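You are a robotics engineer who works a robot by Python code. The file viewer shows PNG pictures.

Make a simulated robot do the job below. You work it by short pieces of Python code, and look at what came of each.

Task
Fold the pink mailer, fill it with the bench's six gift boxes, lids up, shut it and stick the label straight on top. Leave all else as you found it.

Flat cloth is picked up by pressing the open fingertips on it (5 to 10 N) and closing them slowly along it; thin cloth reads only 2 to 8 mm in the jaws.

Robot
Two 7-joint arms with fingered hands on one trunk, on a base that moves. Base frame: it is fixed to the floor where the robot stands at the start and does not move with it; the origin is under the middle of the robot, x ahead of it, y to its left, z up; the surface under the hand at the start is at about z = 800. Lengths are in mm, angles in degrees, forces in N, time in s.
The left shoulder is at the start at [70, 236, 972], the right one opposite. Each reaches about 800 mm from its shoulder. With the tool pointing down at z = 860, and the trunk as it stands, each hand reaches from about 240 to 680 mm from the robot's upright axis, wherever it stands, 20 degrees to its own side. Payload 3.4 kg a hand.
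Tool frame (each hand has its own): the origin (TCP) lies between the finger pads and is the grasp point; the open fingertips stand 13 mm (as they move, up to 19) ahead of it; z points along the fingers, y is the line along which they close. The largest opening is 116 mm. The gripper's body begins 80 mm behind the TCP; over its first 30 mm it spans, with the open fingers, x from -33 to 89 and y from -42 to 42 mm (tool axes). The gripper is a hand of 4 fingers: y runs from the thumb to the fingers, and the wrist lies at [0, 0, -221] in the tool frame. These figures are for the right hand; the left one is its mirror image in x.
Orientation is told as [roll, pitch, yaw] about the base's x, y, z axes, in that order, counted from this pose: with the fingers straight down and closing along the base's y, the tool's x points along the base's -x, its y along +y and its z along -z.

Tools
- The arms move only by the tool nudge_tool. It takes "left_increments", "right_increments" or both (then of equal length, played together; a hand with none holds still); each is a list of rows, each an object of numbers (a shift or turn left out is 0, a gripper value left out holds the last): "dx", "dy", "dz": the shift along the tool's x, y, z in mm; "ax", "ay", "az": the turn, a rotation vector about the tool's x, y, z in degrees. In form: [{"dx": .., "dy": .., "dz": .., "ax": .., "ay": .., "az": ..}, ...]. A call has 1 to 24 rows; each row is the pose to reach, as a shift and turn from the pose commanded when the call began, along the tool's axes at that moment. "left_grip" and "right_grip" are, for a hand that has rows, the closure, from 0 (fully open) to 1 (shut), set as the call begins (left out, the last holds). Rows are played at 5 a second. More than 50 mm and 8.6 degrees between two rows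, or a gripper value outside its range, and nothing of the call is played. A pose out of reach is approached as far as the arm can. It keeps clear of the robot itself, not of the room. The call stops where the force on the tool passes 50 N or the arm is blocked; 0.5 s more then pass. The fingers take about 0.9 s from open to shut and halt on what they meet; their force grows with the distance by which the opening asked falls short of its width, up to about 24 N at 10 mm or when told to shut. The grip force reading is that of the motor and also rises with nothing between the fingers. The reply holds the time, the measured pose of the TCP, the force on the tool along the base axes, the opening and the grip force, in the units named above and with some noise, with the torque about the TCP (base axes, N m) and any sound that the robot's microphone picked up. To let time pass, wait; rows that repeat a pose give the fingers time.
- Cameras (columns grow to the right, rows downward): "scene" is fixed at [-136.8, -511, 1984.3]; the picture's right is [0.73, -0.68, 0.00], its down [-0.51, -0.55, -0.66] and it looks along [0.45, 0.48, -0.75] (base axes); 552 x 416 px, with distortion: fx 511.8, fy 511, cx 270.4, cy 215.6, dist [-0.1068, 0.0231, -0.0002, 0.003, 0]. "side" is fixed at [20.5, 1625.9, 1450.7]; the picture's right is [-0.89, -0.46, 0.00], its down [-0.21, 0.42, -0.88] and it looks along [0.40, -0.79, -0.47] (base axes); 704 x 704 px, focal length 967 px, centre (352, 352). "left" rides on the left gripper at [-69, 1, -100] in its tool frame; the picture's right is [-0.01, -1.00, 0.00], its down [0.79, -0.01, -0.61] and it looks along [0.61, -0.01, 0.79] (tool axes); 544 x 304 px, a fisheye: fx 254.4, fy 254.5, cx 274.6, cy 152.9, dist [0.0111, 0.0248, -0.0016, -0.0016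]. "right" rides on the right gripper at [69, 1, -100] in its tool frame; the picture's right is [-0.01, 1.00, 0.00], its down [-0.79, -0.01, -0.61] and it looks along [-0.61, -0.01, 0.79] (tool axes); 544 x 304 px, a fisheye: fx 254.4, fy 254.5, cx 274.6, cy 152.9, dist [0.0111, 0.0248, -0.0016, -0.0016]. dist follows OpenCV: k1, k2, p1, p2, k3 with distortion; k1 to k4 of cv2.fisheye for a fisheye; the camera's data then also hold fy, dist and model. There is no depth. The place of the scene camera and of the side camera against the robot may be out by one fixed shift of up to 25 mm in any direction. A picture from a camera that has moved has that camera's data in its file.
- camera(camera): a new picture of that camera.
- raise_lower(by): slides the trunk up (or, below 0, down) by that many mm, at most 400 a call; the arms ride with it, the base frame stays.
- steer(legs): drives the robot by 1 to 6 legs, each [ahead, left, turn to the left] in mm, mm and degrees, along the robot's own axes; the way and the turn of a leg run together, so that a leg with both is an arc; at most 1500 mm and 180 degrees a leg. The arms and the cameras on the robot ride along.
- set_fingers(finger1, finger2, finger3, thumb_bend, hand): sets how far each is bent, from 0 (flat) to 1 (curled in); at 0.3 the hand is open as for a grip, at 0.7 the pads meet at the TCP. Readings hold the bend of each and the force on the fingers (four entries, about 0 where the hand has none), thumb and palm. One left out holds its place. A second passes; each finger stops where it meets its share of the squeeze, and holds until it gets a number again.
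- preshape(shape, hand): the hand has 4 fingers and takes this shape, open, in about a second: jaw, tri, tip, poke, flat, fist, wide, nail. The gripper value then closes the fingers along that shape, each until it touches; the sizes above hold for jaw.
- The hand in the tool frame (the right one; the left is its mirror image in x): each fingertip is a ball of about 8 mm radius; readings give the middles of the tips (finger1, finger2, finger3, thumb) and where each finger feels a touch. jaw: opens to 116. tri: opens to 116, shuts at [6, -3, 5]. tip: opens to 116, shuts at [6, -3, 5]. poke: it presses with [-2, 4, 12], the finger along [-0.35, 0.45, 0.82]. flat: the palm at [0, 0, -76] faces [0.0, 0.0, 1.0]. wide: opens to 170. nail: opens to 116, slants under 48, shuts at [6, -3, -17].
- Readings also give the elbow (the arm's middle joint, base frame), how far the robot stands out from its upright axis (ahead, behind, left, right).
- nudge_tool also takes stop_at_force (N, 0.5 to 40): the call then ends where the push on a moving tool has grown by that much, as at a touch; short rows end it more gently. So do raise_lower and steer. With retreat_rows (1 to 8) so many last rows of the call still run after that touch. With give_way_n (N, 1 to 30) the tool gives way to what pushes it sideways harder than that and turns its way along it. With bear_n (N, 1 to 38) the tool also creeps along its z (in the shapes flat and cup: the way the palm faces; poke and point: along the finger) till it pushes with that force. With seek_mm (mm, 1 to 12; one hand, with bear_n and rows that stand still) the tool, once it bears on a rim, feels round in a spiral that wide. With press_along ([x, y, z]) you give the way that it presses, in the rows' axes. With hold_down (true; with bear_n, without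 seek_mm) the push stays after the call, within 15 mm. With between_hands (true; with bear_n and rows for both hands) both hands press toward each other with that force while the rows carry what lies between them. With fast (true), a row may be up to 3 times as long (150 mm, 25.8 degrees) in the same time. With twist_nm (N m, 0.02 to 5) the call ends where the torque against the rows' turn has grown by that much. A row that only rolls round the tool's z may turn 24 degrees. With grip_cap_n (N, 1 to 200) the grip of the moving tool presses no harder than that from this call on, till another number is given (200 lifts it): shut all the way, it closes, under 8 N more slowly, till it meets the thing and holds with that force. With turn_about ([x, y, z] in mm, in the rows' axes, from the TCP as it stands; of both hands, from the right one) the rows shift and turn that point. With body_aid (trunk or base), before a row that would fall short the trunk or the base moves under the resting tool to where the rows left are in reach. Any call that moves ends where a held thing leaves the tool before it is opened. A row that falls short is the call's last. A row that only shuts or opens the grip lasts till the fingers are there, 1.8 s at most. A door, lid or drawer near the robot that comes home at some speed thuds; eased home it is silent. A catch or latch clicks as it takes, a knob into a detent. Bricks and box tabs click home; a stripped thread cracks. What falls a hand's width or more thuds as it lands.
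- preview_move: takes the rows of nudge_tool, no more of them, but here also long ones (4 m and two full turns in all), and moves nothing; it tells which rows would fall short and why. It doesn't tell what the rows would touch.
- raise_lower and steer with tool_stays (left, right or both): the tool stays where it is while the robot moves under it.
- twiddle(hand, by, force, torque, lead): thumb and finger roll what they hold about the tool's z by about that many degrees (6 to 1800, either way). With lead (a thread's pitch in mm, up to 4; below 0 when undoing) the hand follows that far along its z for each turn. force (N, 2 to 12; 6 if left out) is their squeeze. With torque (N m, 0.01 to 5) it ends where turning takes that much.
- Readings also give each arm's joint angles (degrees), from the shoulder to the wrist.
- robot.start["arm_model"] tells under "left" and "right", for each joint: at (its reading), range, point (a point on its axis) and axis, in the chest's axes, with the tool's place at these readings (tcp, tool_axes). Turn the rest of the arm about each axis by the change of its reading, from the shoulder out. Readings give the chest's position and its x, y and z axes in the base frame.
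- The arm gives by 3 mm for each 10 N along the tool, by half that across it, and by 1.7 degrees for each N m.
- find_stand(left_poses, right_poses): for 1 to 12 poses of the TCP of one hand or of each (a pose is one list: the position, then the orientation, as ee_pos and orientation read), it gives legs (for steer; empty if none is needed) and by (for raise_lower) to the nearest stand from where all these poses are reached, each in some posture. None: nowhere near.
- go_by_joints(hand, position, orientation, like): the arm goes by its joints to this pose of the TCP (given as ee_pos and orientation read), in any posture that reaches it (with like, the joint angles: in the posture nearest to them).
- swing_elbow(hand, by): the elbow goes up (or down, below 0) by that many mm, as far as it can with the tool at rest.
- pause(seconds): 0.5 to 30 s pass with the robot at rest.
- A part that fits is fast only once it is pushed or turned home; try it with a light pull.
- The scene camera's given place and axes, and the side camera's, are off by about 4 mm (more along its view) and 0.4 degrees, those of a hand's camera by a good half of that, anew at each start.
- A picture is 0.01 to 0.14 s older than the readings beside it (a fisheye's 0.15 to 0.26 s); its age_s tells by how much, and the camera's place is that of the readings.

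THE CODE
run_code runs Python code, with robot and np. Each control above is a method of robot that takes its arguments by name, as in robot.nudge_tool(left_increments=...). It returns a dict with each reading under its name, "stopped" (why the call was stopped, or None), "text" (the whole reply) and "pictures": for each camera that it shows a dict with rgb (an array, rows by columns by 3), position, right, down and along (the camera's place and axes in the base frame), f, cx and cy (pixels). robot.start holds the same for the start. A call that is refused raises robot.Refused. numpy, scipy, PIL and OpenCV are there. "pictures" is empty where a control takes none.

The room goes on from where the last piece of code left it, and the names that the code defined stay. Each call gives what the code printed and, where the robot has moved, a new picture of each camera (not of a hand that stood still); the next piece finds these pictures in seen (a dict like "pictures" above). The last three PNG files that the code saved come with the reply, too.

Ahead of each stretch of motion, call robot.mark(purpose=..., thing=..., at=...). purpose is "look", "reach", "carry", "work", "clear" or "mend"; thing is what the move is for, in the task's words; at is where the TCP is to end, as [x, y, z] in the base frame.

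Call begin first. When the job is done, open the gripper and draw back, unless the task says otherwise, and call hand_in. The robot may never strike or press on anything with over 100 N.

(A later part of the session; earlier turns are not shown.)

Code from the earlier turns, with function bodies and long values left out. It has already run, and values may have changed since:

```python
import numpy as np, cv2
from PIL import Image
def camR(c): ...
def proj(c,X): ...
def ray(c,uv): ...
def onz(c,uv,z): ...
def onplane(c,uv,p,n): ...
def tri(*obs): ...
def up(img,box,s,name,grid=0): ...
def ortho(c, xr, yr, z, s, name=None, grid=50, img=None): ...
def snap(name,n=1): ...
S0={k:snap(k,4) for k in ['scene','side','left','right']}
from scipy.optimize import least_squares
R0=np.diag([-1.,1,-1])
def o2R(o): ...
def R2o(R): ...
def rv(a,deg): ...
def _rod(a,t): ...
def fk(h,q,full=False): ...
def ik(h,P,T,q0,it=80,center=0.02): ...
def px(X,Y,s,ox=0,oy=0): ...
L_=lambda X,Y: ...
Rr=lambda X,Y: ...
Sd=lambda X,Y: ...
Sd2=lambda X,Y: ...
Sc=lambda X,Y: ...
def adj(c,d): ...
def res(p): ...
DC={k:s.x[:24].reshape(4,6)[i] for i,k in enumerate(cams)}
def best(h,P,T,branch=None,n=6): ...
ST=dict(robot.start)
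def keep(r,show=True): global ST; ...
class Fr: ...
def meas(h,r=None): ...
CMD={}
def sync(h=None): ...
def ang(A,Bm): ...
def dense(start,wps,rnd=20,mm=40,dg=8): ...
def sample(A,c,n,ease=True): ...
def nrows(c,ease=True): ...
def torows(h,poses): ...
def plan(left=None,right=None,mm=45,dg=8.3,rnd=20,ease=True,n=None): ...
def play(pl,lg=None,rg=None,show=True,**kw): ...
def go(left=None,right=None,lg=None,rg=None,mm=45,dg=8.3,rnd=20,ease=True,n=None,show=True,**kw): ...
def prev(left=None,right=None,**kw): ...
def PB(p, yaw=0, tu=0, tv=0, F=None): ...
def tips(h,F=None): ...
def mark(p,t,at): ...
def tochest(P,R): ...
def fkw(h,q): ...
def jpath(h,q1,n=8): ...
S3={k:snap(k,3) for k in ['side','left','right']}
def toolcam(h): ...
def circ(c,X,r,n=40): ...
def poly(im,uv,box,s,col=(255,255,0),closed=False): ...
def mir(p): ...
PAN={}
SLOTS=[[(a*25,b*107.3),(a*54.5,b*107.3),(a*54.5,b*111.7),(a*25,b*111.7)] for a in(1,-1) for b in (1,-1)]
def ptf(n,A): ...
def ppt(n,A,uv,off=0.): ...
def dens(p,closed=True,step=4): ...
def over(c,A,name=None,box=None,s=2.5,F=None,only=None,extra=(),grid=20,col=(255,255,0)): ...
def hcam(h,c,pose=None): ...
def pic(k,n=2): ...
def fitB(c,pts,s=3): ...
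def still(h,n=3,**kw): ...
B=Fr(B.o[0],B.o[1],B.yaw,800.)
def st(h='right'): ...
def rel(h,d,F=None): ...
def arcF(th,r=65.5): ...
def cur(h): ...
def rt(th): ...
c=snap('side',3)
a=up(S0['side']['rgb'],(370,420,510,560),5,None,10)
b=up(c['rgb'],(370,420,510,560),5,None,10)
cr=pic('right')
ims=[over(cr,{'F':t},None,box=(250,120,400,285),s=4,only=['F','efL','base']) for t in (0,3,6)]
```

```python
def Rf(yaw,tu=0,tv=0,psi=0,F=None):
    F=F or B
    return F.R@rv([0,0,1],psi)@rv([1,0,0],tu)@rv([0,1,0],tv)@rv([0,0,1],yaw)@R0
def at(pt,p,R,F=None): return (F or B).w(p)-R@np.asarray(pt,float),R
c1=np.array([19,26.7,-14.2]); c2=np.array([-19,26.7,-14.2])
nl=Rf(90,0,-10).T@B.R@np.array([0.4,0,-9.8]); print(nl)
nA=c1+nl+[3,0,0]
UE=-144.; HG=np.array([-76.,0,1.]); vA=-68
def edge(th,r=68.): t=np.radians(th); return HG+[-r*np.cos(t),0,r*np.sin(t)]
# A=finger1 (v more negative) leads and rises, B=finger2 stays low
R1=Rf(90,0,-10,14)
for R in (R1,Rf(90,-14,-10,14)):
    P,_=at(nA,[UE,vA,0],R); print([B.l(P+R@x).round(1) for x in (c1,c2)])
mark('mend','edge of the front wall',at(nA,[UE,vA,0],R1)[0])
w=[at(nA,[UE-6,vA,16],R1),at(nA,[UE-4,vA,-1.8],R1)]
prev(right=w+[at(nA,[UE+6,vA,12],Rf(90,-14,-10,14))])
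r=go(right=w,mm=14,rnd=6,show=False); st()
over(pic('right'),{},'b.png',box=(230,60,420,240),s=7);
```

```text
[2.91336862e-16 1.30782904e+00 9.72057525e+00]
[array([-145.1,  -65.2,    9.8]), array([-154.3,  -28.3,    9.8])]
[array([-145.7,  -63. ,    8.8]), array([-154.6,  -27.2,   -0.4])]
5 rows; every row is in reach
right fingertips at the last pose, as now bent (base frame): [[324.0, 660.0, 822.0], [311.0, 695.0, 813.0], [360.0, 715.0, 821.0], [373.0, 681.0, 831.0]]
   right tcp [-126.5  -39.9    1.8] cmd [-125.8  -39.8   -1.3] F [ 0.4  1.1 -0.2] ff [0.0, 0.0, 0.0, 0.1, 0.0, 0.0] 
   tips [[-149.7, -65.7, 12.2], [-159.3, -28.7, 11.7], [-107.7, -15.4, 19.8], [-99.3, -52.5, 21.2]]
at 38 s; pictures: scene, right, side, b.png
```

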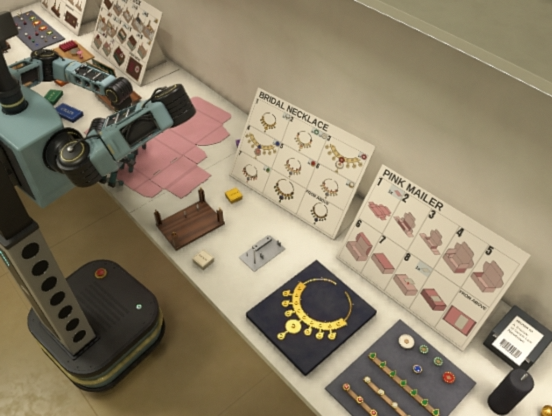

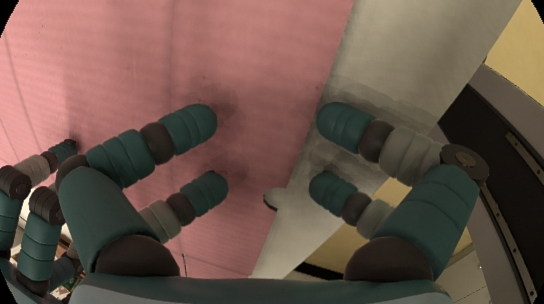

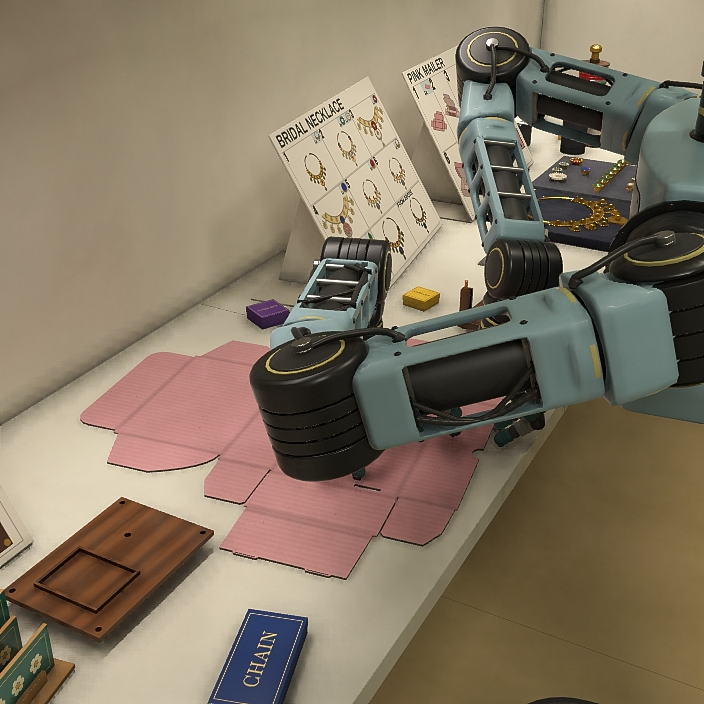

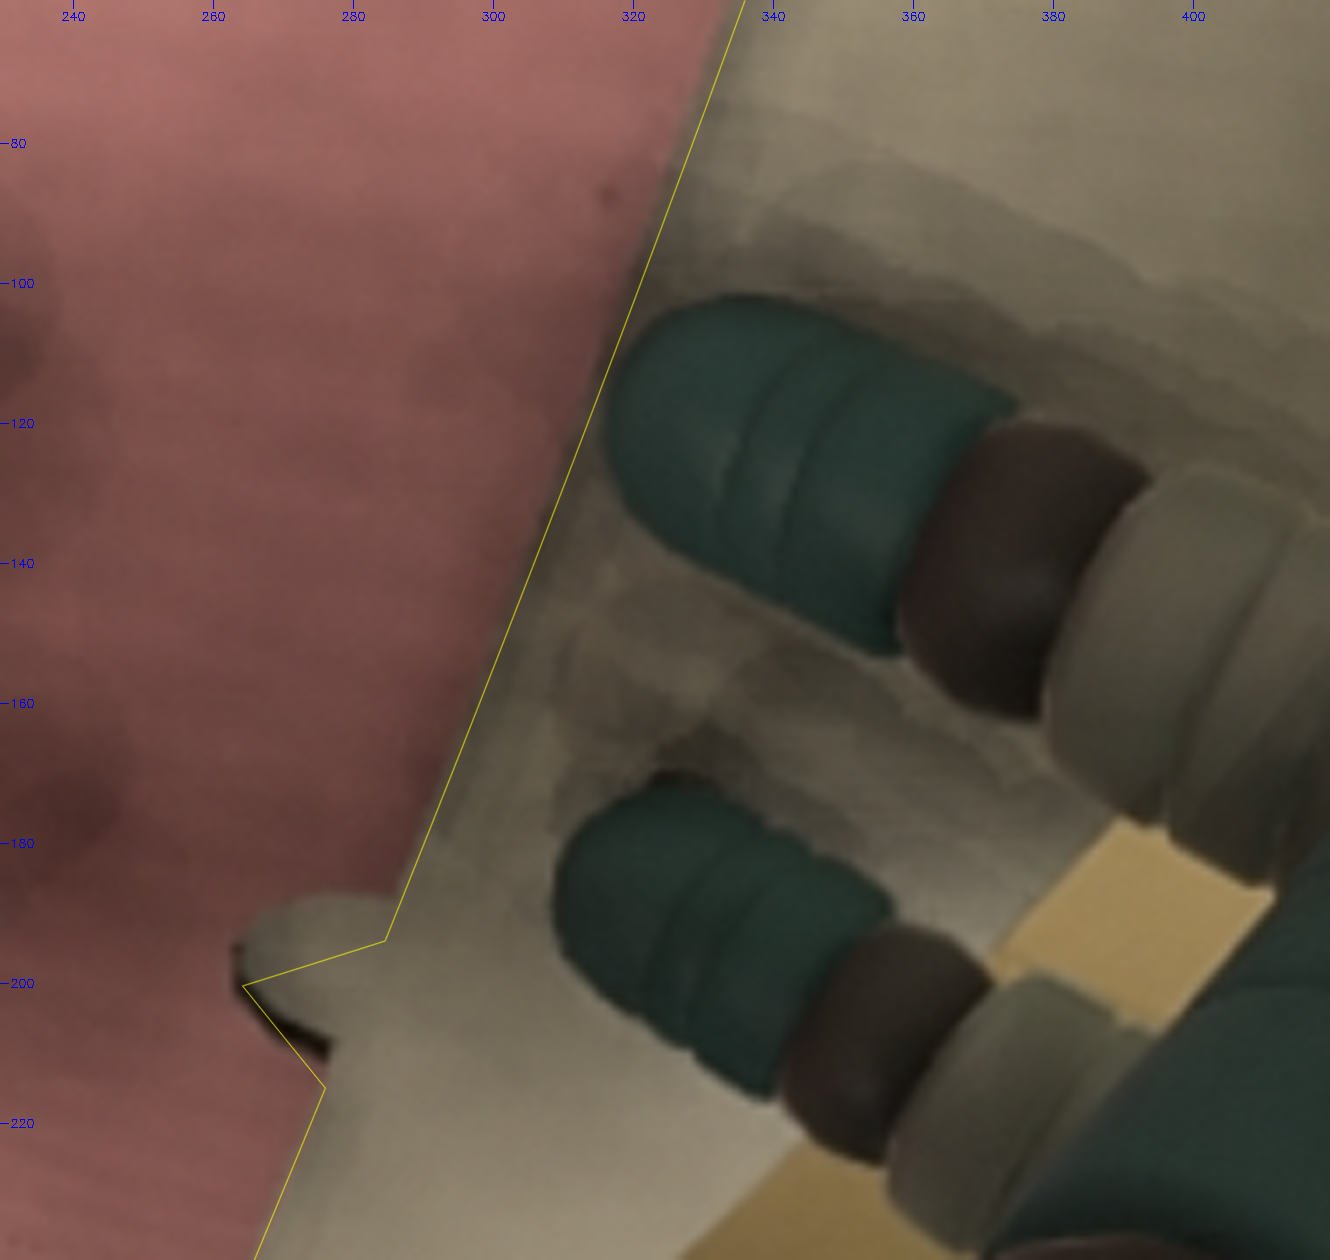

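```python
print(ST['right_joint angles'],ST['chest position'])
mark('work','front wall of the pink mailer',rel('right',[12,0,-3])[0])
r=play({'right':[rel('right',[d,0,z]) for d,z in ((0,-2),(1,-3.2),(4,-3.2),(7,-3.2),(10,-3.2),(12,-3.2),(12,-3.2),(12,-3.2))]},show=False); st(); st('left')
over(pic('right'),{},'b.png',box=(230,60,420,240),s=7);
```

```text
[103.7, 17.2, -123.1, 136.4, -113.3, 63.8, 109.7] [60.7, 693.5, 1124.3]
   right tcp [-120.2  -39.2    1.6] cmd [-113.8  -39.8   -4.5] F [-11.   -1.1   9.1] ff [14.5, 0.5, 0.0, 0.1, 0.0, 0.0] 
   tips [[-145.1, -64.7, 10.7], [-153.7, -28.1, 11.3], [-101.1, -14.8, 19.3], [-92.9, -51.9, 20.9]]
   left tcp [-7.2 53.8 15.3] cmd [-6.5 53.7  8.4] F [ 5.6  0.5 25.5] ff [6.1, 5.6, 1.7, 0.0, 12.3, 0.1] 
   tips [[-25.3, 14.3, 10.0], [12.2, 14.1, 10.1], [11.7, 93.9, 10.8], [-26.2, 93.5, 10.4]]
at 40 s; pictures: scene, right, side, b.png
```

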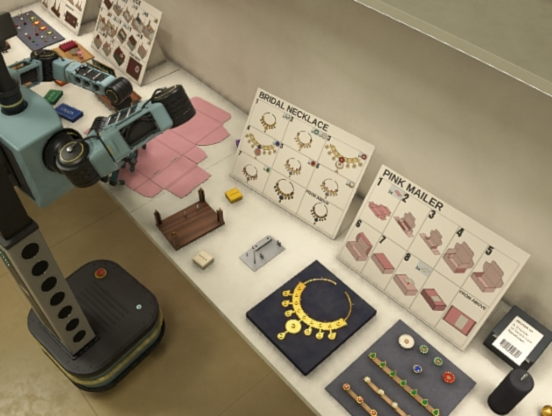

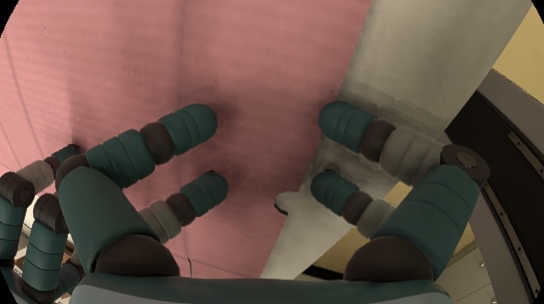

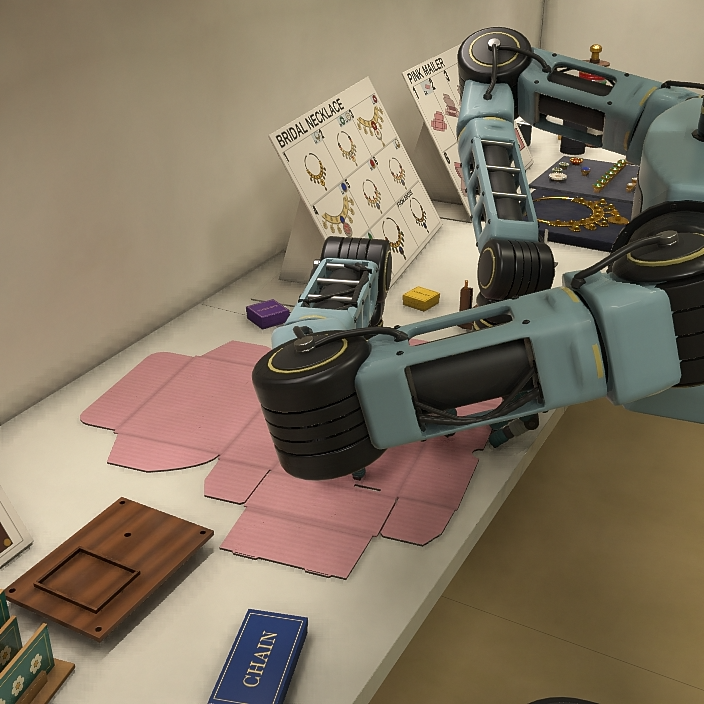

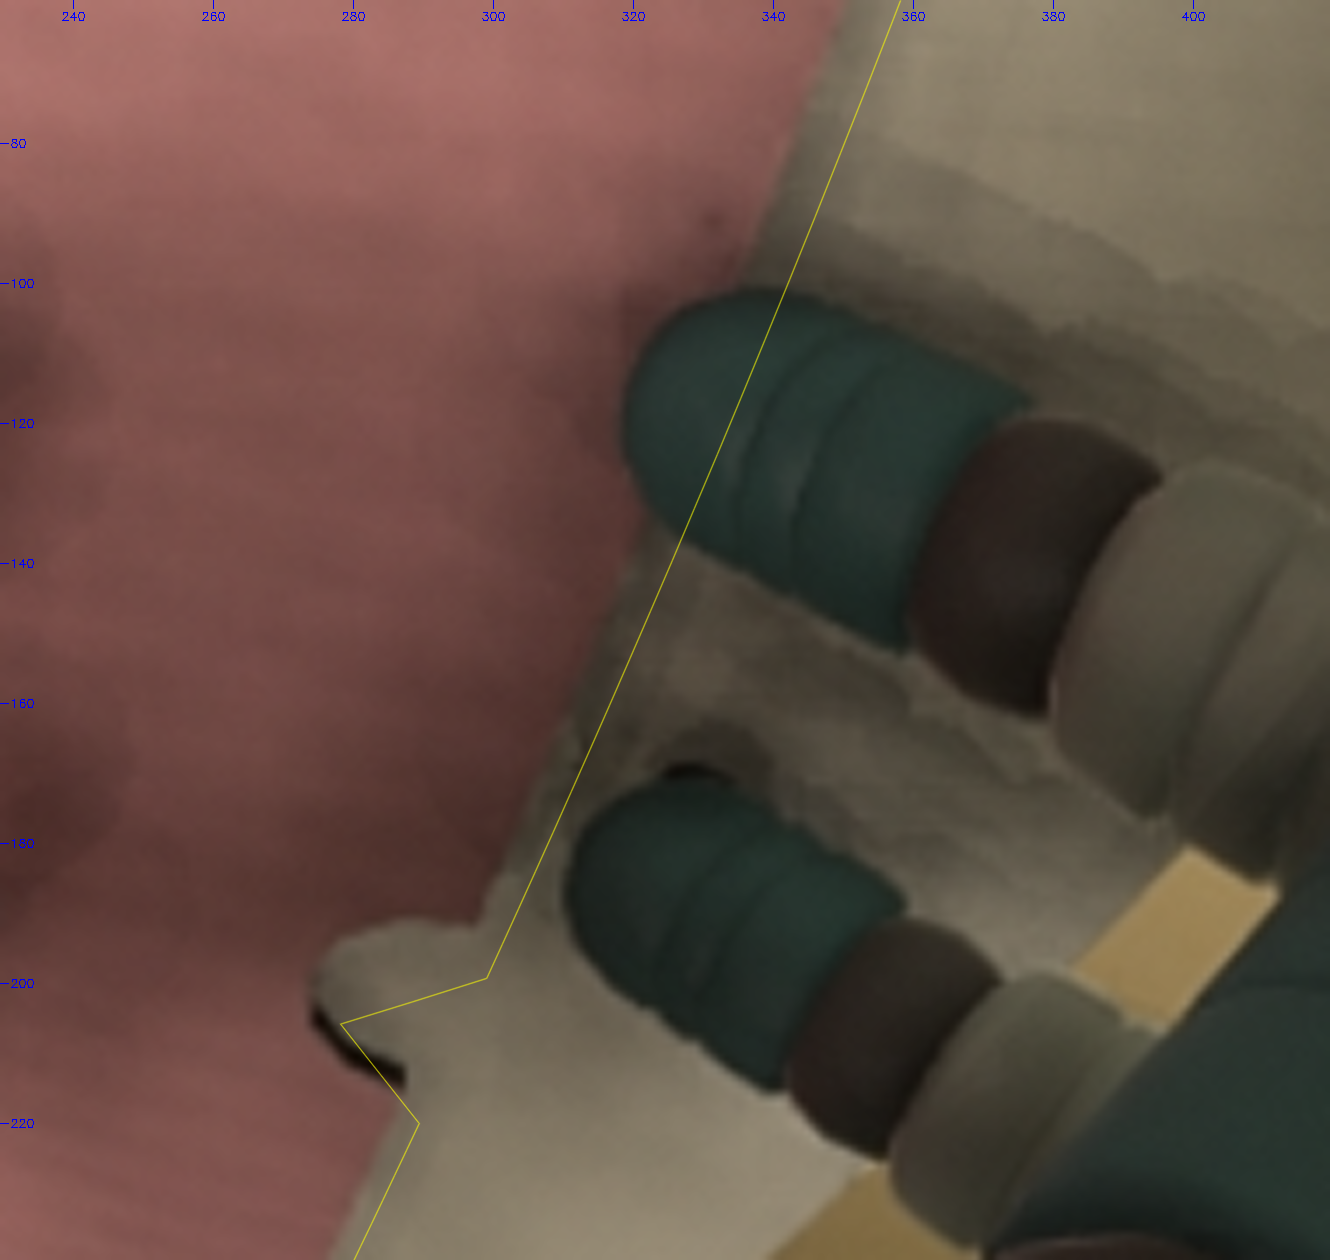

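```python
W0=-2.2
ps=[at(nA,[-136+du,vA,W0+h],Rf(90,-max(0,h-.5)*14/11.5,-10,14)) for du,h in ((0,-1),(0,0.5),(0.1,2),(0.2,4),(0.4,6.5),(0.8,9.3),(1.2,12))]
ps+=[at(nA,[-134.8,vA,W0+12],Rf(90,-14,-10,p)) for p in (12,10)]
cB=B.l(ps[-1][0]+ps[-1][1]@c2); print(cB)
ps+=[at(c2,cB+[d,0,0],Rf(90,-14,-10,p)) for p,d in ((7,.6),(3,1),(3,1),(3,1))]
mark('work','front wall of the pink mailer',ps[-1][0])
r=play({'right':ps},show=False); st(); st('left')
over(pic('right'),{'F':10},'b.png',s=3);
```

```text
[-142.51370768  -26.55689809    9.3901004 ]
   right tcp [-113.4  -43.3    5.7] cmd [-111.7  -45.7    4.9] F [0.2 0.1 0.3] ff [0.0, 0.0, 0.0, 0.1, 0.1, 0.0] 
   tips [[-141.1, -60.6, 19.8], [-143.3, -24.4, 10.8], [-90.5, -19.2, 18.6], [-89.4, -55.7, 29.0]]
   left tcp [-6.8 53.9 15.2] cmd [-6.5 53.7  8.4] F [ 3.1 -0.3 27.5] ff [10.0, 2.1, 4.9, 0.1, 10.1, 0.0] 
   tips [[-24.7, 14.3, 10.2], [12.8, 14.2, 10.1], [12.3, 94.3, 11.6], [-27.2, 93.4, 11.2]]
at 43 s; pictures: scene, right, side, b.png
```

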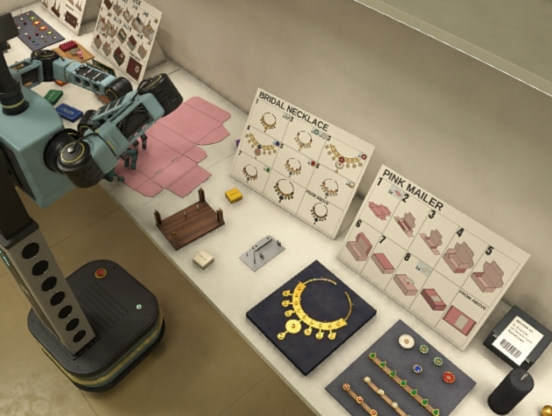

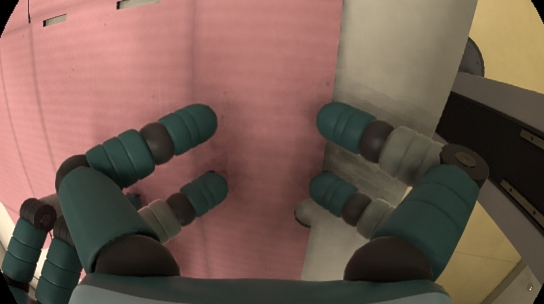

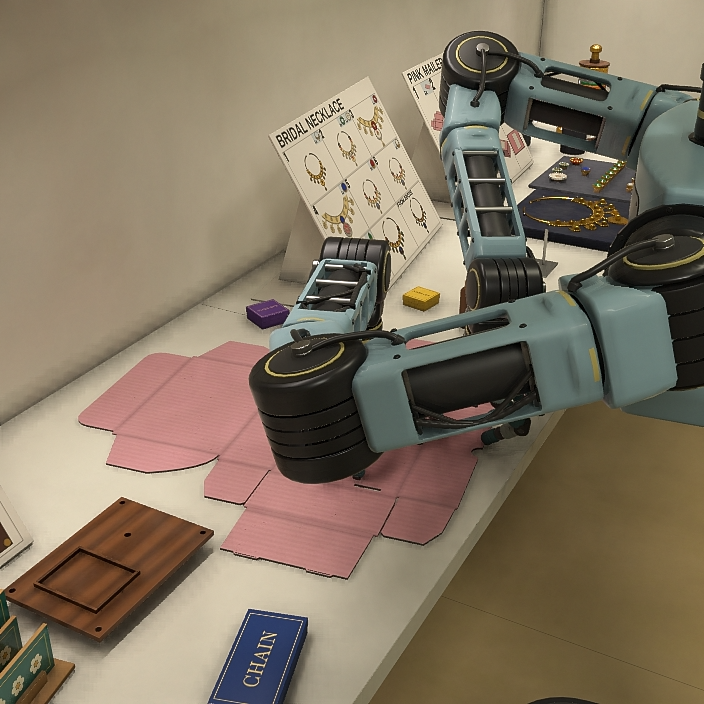

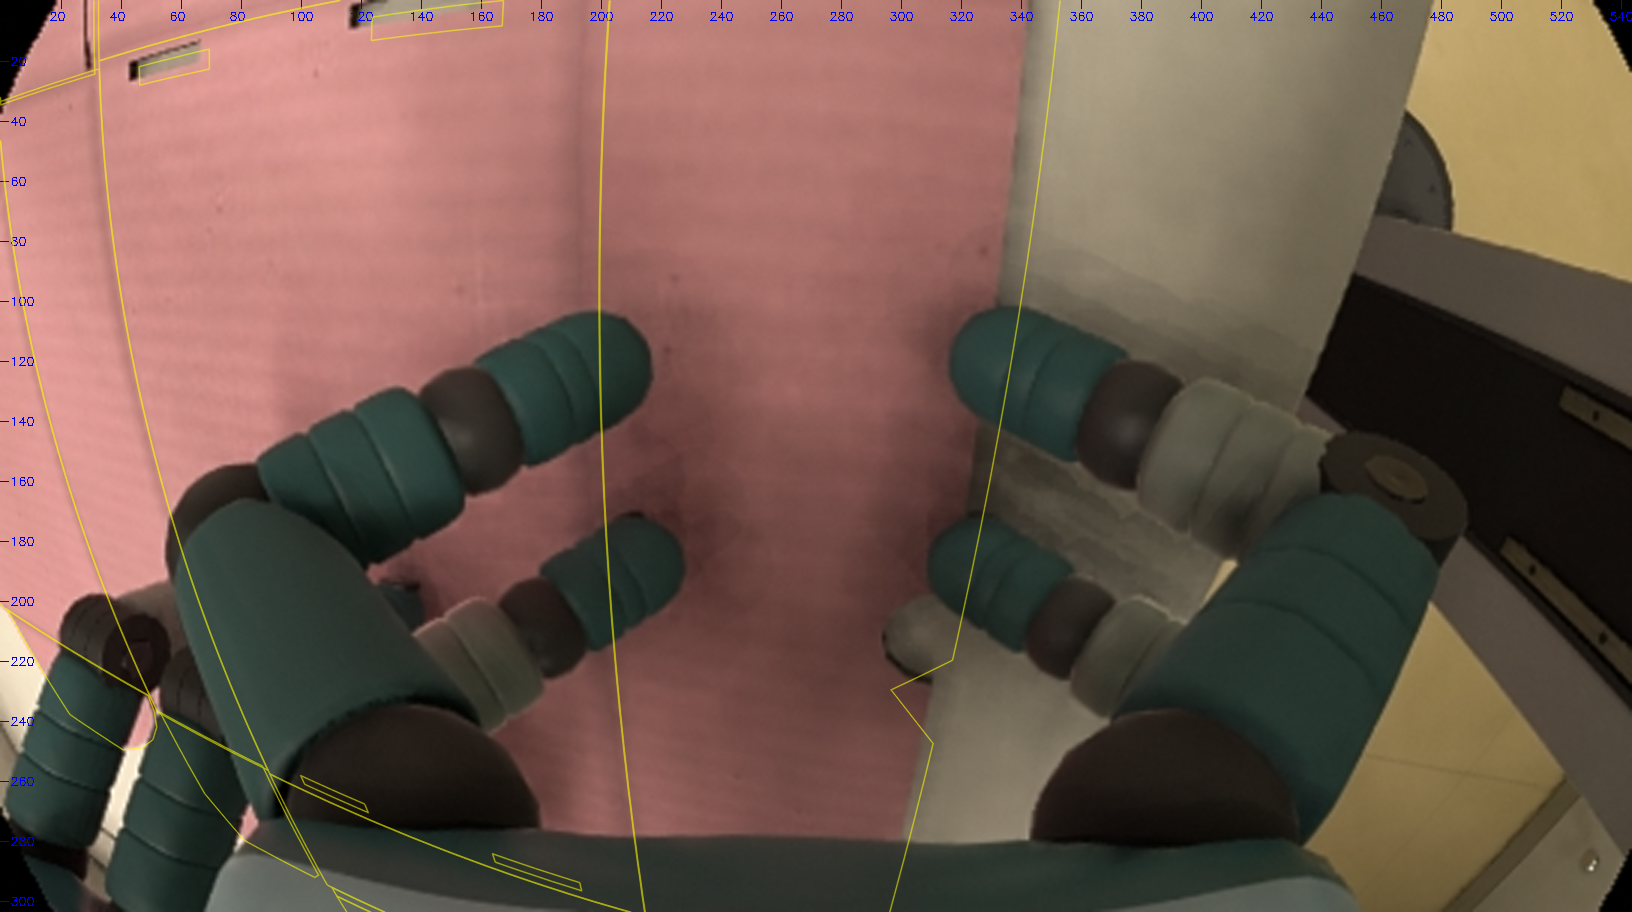

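```python
cr=pic('right')
E=np.array([onz(cr,px(*p,3),800) for p in [(1430,0),(1370,205),(1298,410),(1210,600)]]); print(B.l(E).round(1),E.round(1))
c3=hcam('right',S3['right'],(Fr(449,738,6.7,798).w([-125,-60,69]),o2R([0,0,96.7])))
E2=np.array([onz(c3,px(*p,3),800) for p in [(1140,0),(1065,300),(990,520),(865,830)]]); print(E2.round(1))
cs=adj(S0['side'],DC['side']); E3=np.array([onz(cs,p,800) for p in [(355,703),(450,565),(565,395),(690,216)]]); print(E3.round(1))
print(np.degrees(np.arctan(np.polyfit(E3[:,1],E3[:,0],1)[0])),np.degrees(np.arctan(np.polyfit(E2[:,1],E2[:,0],1)[0])))
up(S0['side']['rgb'],(330,200,704,704),2.5,'a.png',20)
print(ST['robot x, y, heading'])
```

```text
[[-202.3 -129.2    0. ]
 [-197.   -94.     0. ]
 [-192.9  -58.6    0. ]
 [-188.2  -20.5    0. ]] [[271.1 586.1 800. ]
 [272.4 621.6 800. ]
 [272.4 657.3 800. ]
 [272.8 695.7 800. ]]
[[268.5 592.1 800. ]
 [268.4 666.5 800. ]
 [270.7 739.7 800. ]
 [277.4 951.5 800. ]]
[[ 273.2 1120.4  800. ]
 [ 268.2  922.   800. ]
 [ 261.1  542.8  800. ]
 [ 239.8 -232.   800. ]]
1.411195343367828 1.5246632998553673
[59.8, 691.6, 6.7]
at 43 s; pictures: a.png
```

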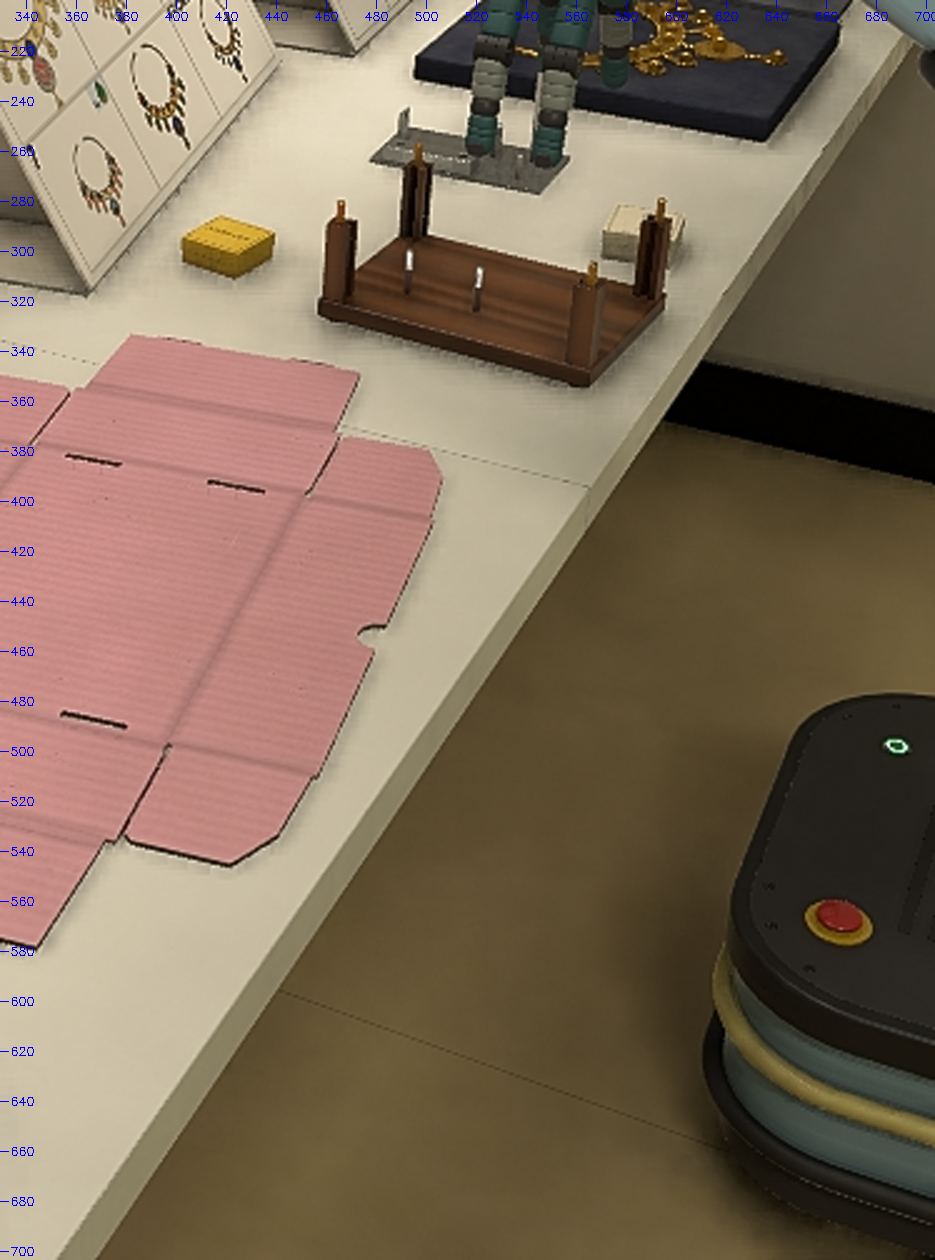

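```python
B=Fr(B.o[0]+2,B.o[1]+.5,B.yaw+.5,800.)
mark('mend','base of the pink mailer',B.w([-35,40,35]))
r=go(left=[PB([-10,52,34],-180),PB([-35,40,36],-180)],right=[rel('right',[-5,0,30]),PB([-90,-150,90],70)],mm=30,rnd=10,show=False)
r=still('left',1,lg=0.0,show=False); st('left')
mark('mend','pink mailer',B.w([-35,40,35]))
r=keep(robot.steer(legs=[[-199,76,-8.1]],tool_stays='left')); print(r['text'][:200]); print(r['robot x, y, heading'],r['chest position'],r['left_joint angles']); sync()
over(pic('left'),{},'a.png',s=3);
```

```text
left tcp [-35.7  40.3  34.5] cmd [-35.  40.  36.] F [-0.3 -0.2 -0.1] ff [0.1, 0.0, 0.1, 0.0, 0.0, 0.0] 
   tips [[-54.2, -24.7, 28.9], [-16.0, -24.7, 30.2], [-16.6, 106.8, 29.5], [-54.5, 105.0, 29.2]]
t=50.4 stop=None
  l pos [419.1, 773.5, 834.5] ori [0.2, 0.0, -172.5] F [0.4, -0.8, 0.2] w 114.9 gf 0.1
  r pos [168.2, 600.9, 890.1] ori [0.1, -0.2, 69.3] F [-0.4, -0.7, -1.0] w 44.0 gf 0.1
t: 50.4
left_ee_pos: [419.1, 773.5, 834.5]
left_orientation: [0.2, 0.0, -172.5]
left_force: [0.4, -0.8, 0.2]
left_torque: [0.01, 0.01, -0.02]
left_gripper_width: 114.9
left_finger_force: 0.1
left_shap
[-141.4, 759.0, -1.3] [-137.1, 758.3, 1123.3] [78.5, 6.9, -83.2, 57.3, 77.5, -88.2, -31.4]
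at 50 s; pictures: scene, right, left, side, a.png
```

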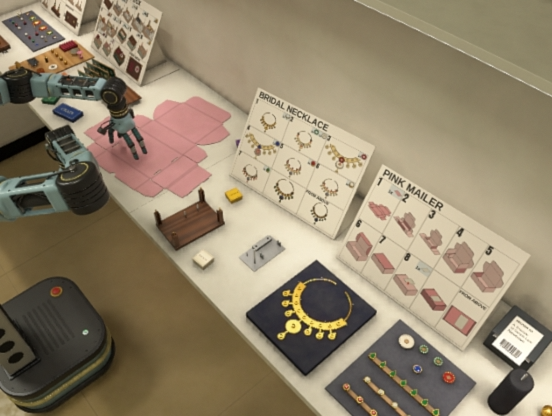

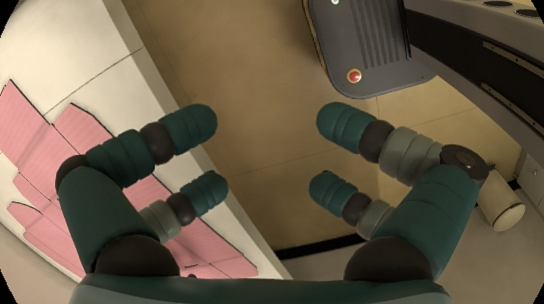

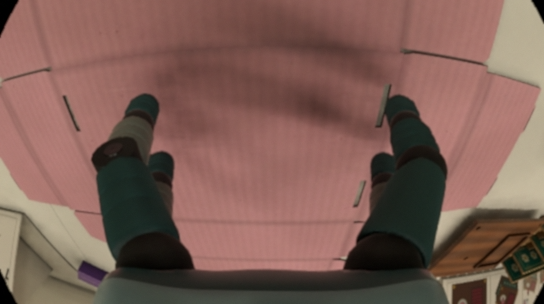

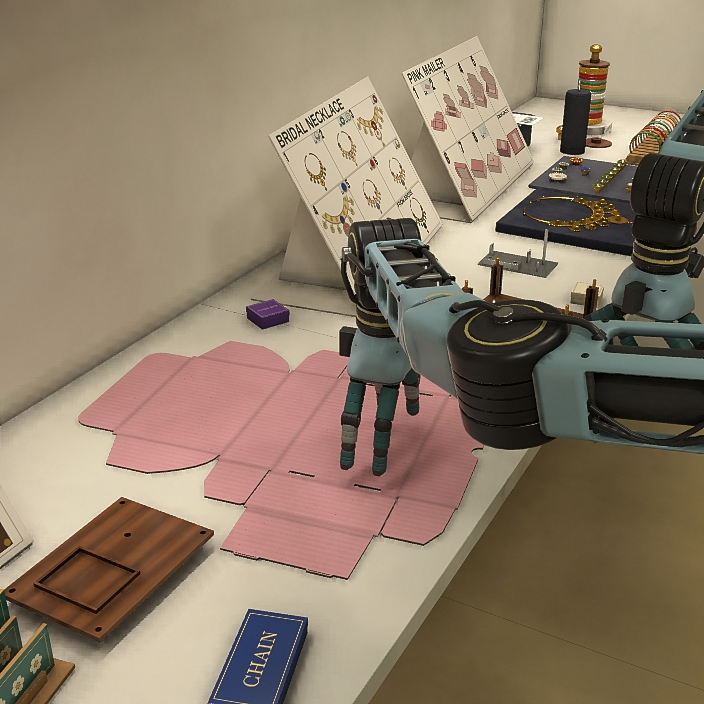

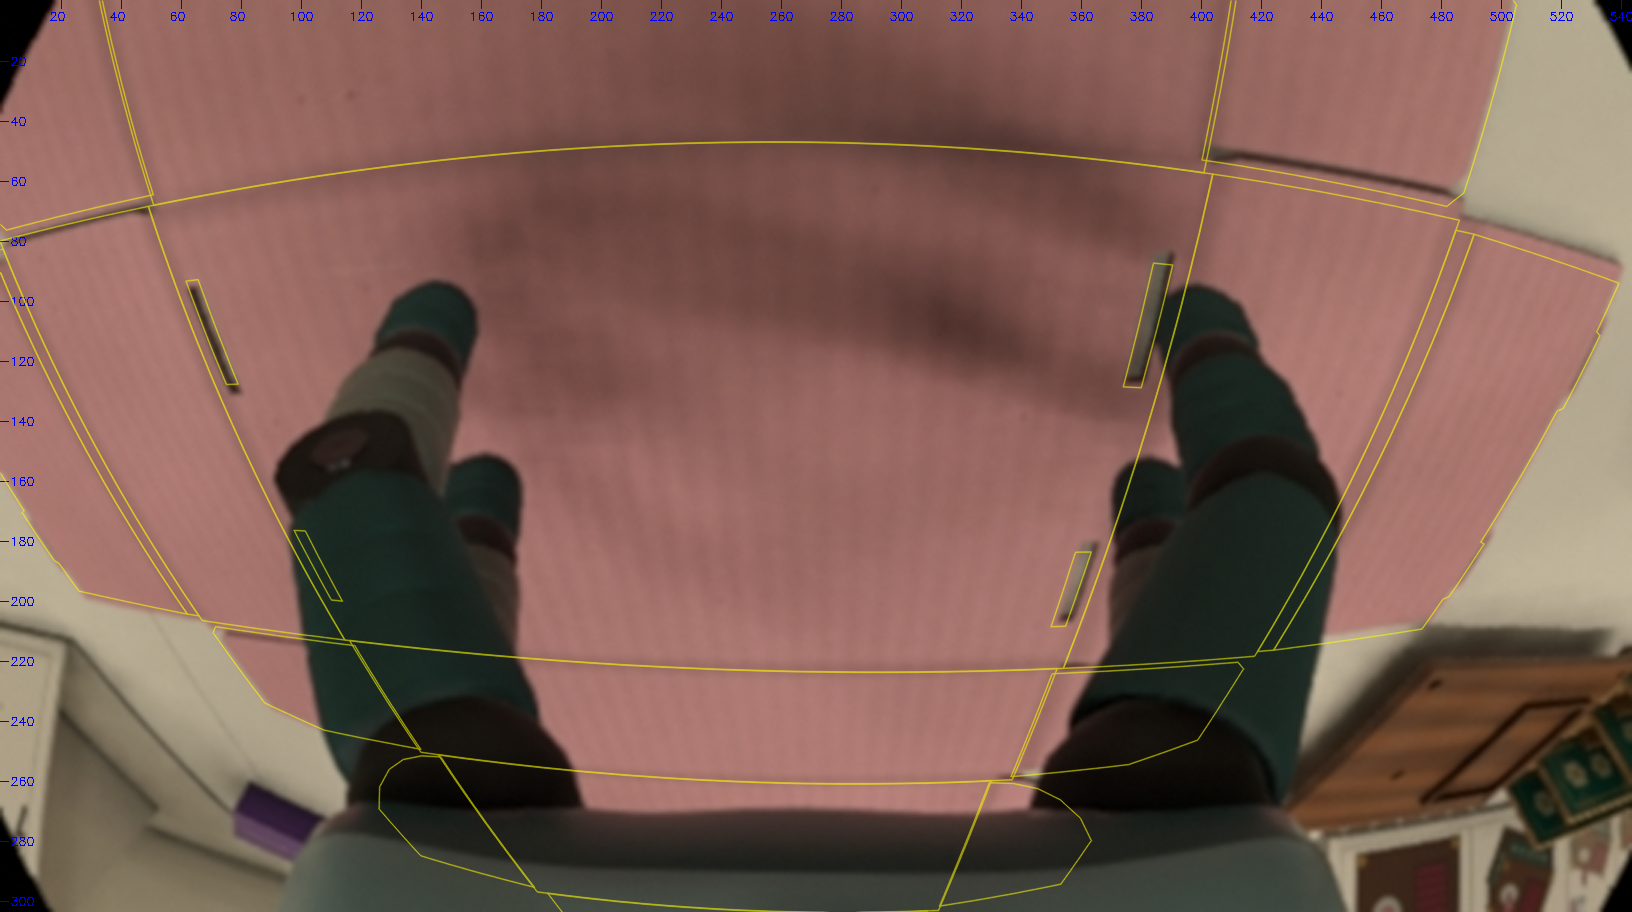

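```python
lib5=r'''
from scipy.ndimage import map_coordinates, gaussian_filter
def pinkmap(c):
    im=c['rgb'].astype(np.float32); s=im.sum(2)+30
    return gaussian_filter((im[...,0]-im[...,1])/s,0.7)
def tealmap(c):
    im=c['rgb'].astype(np.float32); s=im.sum(2)+30
    return gaussian_filter((((im[...,1]-im[...,0])/s>0.02)|(im.max(2)<45)).astype(np.float32),1.)
def _samples(pans,step):
    out={}
    for n in pans:
        loops=[PAN[n][3]] if n!='base' else SLOTS
        P=[];T=[]
        for lp in loops:
            q=np.array(list(lp)+[lp[0]],float)
            for a,b in zip(q[:-1],q[1:]):
                L=np.linalg.norm(b-a); k=max(1,int(L/step))
                if L<3.5: continue
                for s in (np.arange(k)+.5)/k: P.append(a+(b-a)*s); T.append((b-a)/L)
        out[n]=(np.array(P),np.array(T))
    return out
def efit(cs,A,free,pans=None,F=None,rad=(8,5,3,3),step=6,thr=0.012,quiet=False):
    F=F or B; A=dict(A); pans=pans or list(PAN); S=_samples(pans,step)
    base=dict(x=F.o[0],y=F.o[1],yaw=F.yaw,z=F.o[2])
    def un(p):
        b=dict(base); a=dict(A)
        for k,v in zip(free,p): (b if k in b else a)[k]=v
        return Fr(b['x'],b['y'],b['yaw'],b['z']),a
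    def pts(p,d=0.):
        f,a=un(p); return f.w(np.vstack([ppt(n,a,S[n][0]+d*S[n][1],.6) for n in pans]))
    p=np.array([base[k] if k in base else A.get(k,0.) for k in free],float); M=[(pinkmap(c),tealmap(c)) for c in cs]
    for R_ in rad:
        X=pts(p); X2=pts(p,.5); obs=[]
        for c,(m,tl) in zip(cs,M):
            uv=proj(c,X); t=proj(c,X2)-uv; t/=np.linalg.norm(t,axis=1,keepdims=True)+1e-9; nn=np.c_[-t[:,1],t[:,0]]
            H,W=m.shape; ok=(uv[:,0]>R_+2)&(uv[:,0]<W-R_-2)&(uv[:,1]>3)&(uv[:,1]<H-3)&((X-c['position'])@c['along']>5)
            s=np.arange(-R_,R_+.01,.25); q=uv[:,None]+nn[:,None]*s[None,:,None]
            v=map_coordinates(m,[q[...,1],q[...,0]],order=1,mode='nearest'); g=np.abs(np.gradient(v,.25,axis=1)); j=g.argmax(1)
            ok&=(g.max(1)>thr)&(j>0)&(j<len(s)-1)&(map_coordinates(tl,[q[...,1],q[...,0]],order=1,mode='nearest').max(1)<.3)
            obs.append((np.where(ok)[0],(uv+nn*s[j][:,None])[ok],nn[ok]))
        def res(p):
            X=pts(p); return np.concatenate([((proj(c,X[i])-q)*nn).sum(1) for c,(i,q,nn) in zip(cs,obs)])
        so=least_squares(res,p,loss='cauchy',f_scale=max(.7,R_/5),diff_step=None,x_scale=1.); p=so.x
    f,a=un(p)
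    if not quiet: print('fit',{k:round(float(v),1) for k,v in zip(free,p)},'n',[len(o[0]) for o in obs],'med',np.median(np.abs(so.fun)).round(2))
    return f,a
'''
open('lib5.py','w').write(lib5); exec(lib5)
cl=pic('left'); efit([cl],{},['x','y','yaw','z']); B,_=efit([cl],{},['x','y','yaw'])
cs=pic('side'); efit([cs],{},['x','y','yaw','z']); efit([pic('scene')],{},['x','y','yaw']); efit([pic('right')],{},['x','y','yaw'])
mark('reach','lid of the pink mailer',meas('right')[0])
r=keep(robot.preshape(shape='poke',hand='right')); print(r['right_fingertips'],r['right_bend'])
up(snap('right')['rgb'],(0,0,544,304),3,'a.png'); up(snap('side')['rgb'],(560,230,704,380),6,'b.png');
```

```text
fit {'x': 458.8, 'y': 738.7, 'yaw': 8.0, 'z': 800.0} n [117] med 0.25
fit {'x': 458.8, 'y': 738.7, 'yaw': 8.0} n [117] med 0.26
fit {'x': 450.9, 'y': 745.3, 'yaw': 7.8, 'z': 801.2} n [313] med 0.26
fit {'x': 451.8, 'y': 736.6, 'yaw': 7.6} n [317] med 0.25
fit {'x': 459.0, 'y': 736.9, 'yaw': 7.4} n [201] med 0.5
t=52.0 stop=None
  l pos [419.4, 773.4, 834.4] ori [0.1, 0.1, -172.4] F [-0.1, 0.0, 0.2] w 114.9 gf 0.1
  r pos [168.4, 600.6, 890.0] ori [0.1, -0.2, 69.3] F [-0.2, 0.8, 0.5] w 0.3 gf 0.0
[[18.9, 12.9, -18.2], [-18.9, 12.4, -17.3], [-18.7, -12.6, -18.6], [3.0, 1.8, 6.4]] [0.73, 0.73, 0.73, 0.25]
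at 52 s; pictures: scene, right, side, a.png, b.png
```

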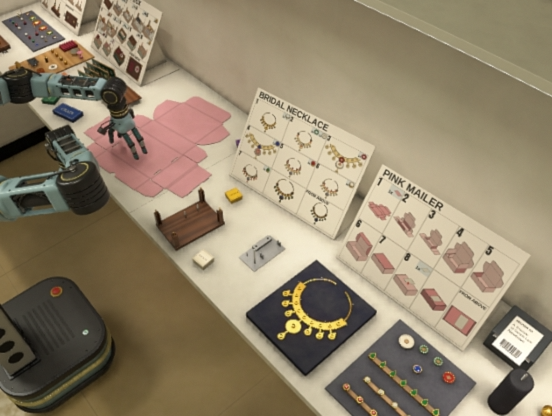

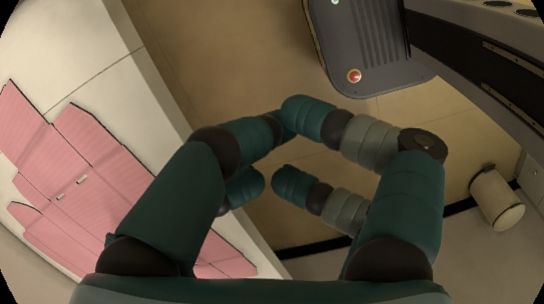

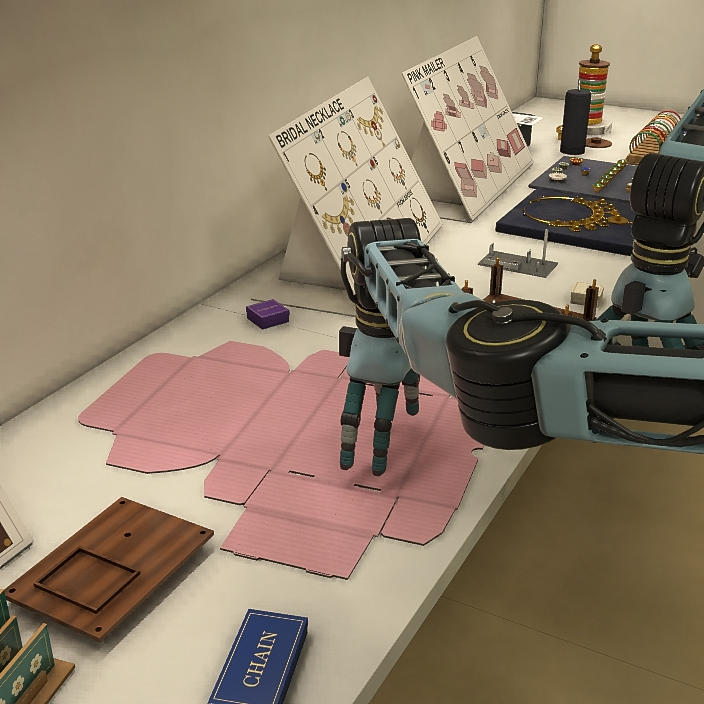

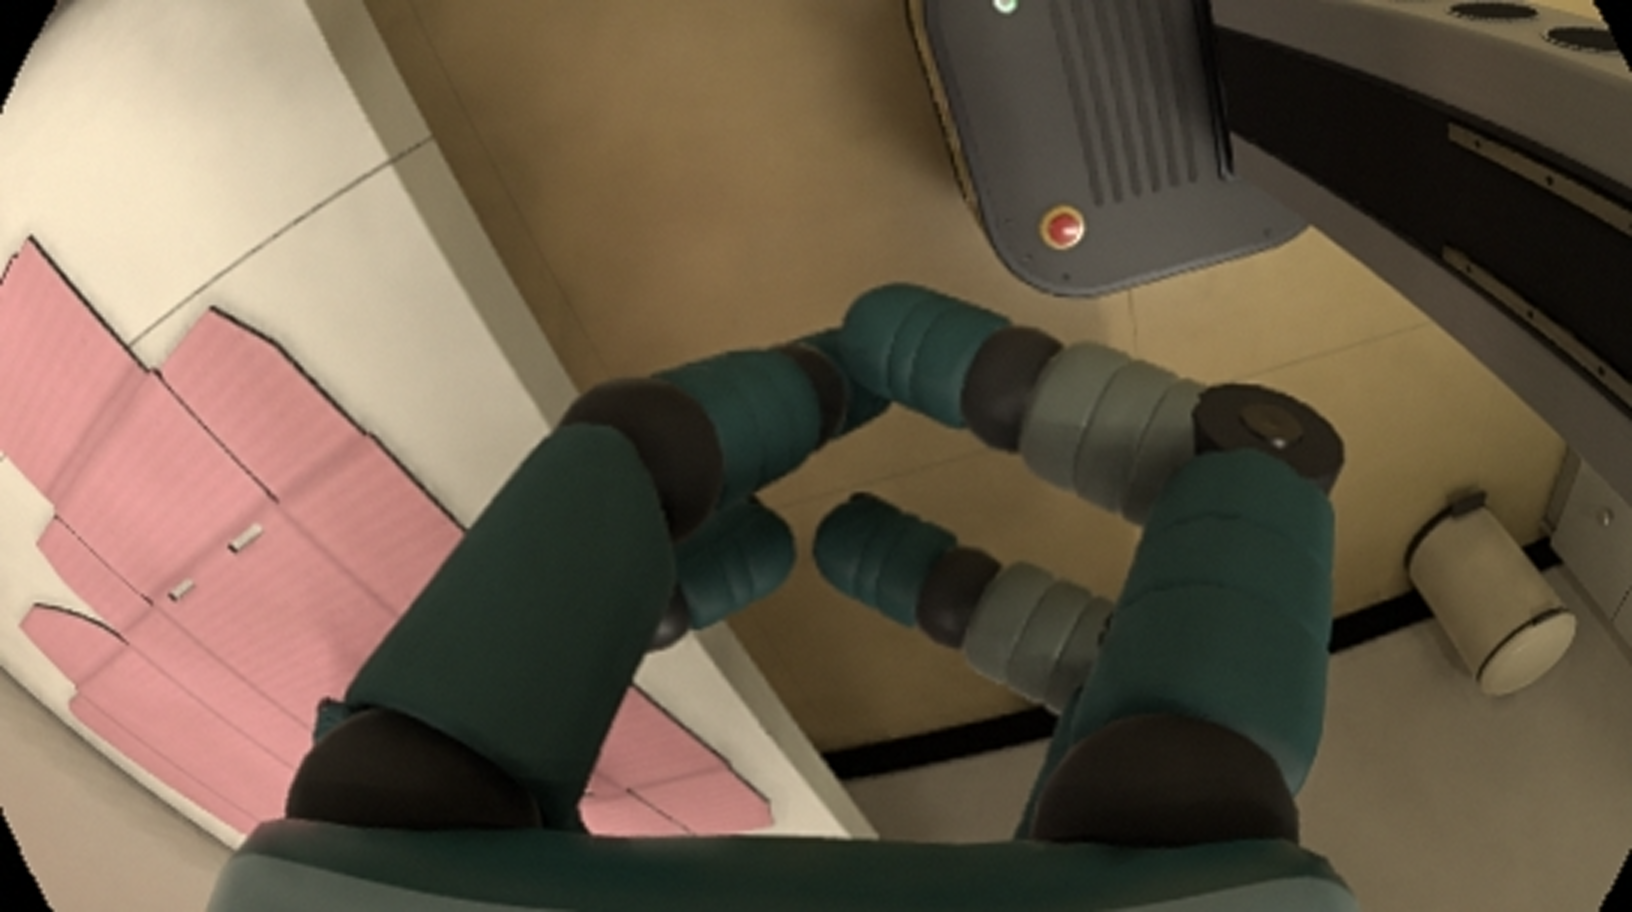

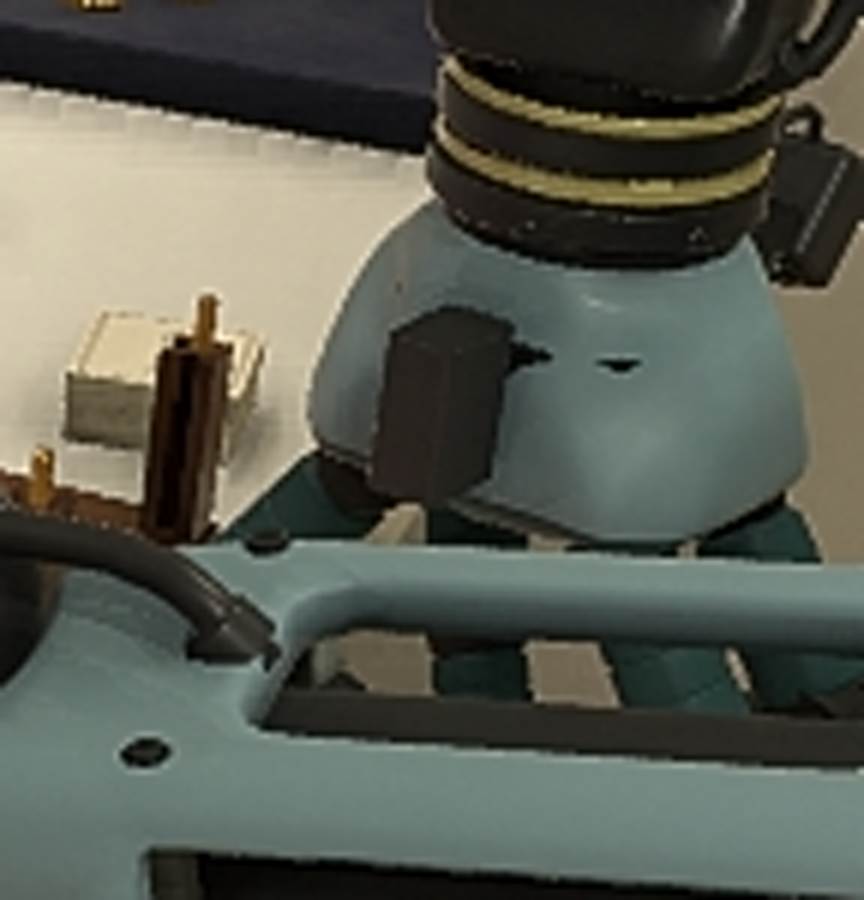

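```python
r=keep(robot.set_fingers(finger1=1.0,finger2=1.0,finger3=1.0,hand='right')); print(r['right_fingertips'],r['right_bend'],r['right_finger forces'])
up(snap('right')['rgb'],(0,0,544,304),3,'a.png')
mark('reach','base of the pink mailer',B.w([-35,30,13]))
r=go(left=[PB([-35,31,24],-180),PB([-35,30,17],-180)],mm=8,rnd=4,show=False)
r=still('left',3,bear_n=12,show=False); st('left')
cl=pic('left'); B,_=efit([cl],{},['x','y','yaw'])
```

```text
t=54.0 stop=None
  l pos [419.4, 773.4, 834.4] ori [0.1, 0.1, -172.4] F [-0.9, -0.4, -0.3] w 114.9 gf 0.0
  r pos [168.0, 601.2, 890.4] ori [0.1, -0.2, 69.3] F [0.3, -0.2, 0.3] w 21.5 gf 0.0
[[19.1, -4.6, -23.8], [-18.5, 6.0, -19.6], [-18.7, -4.4, -21.0], [1.3, -4.2, 7.2]] [0.83, 0.77, 0.78, 0.18] [0.0, 0.0, 0.0, 0.1, 0.0, 0.1]
   left tcp [-34.2  29.8  12.9] cmd [-34.3  29.9   9.2] F [ 1.2 -0.2 12.3] ff [3.1, 2.9, 3.4, 0.0, 3.5, 0.1] 
   tips [[-53.5, -35.9, 8.9], [-15.2, -36.4, 9.4], [-15.3, 97.5, 9.0], [-53.4, 96.1, 8.6]]
fit {'x': 457.9, 'y': 735.9, 'yaw': 7.4} n [93] med 0.48
at 56 s; pictures: scene, right, left, side, a.png
```

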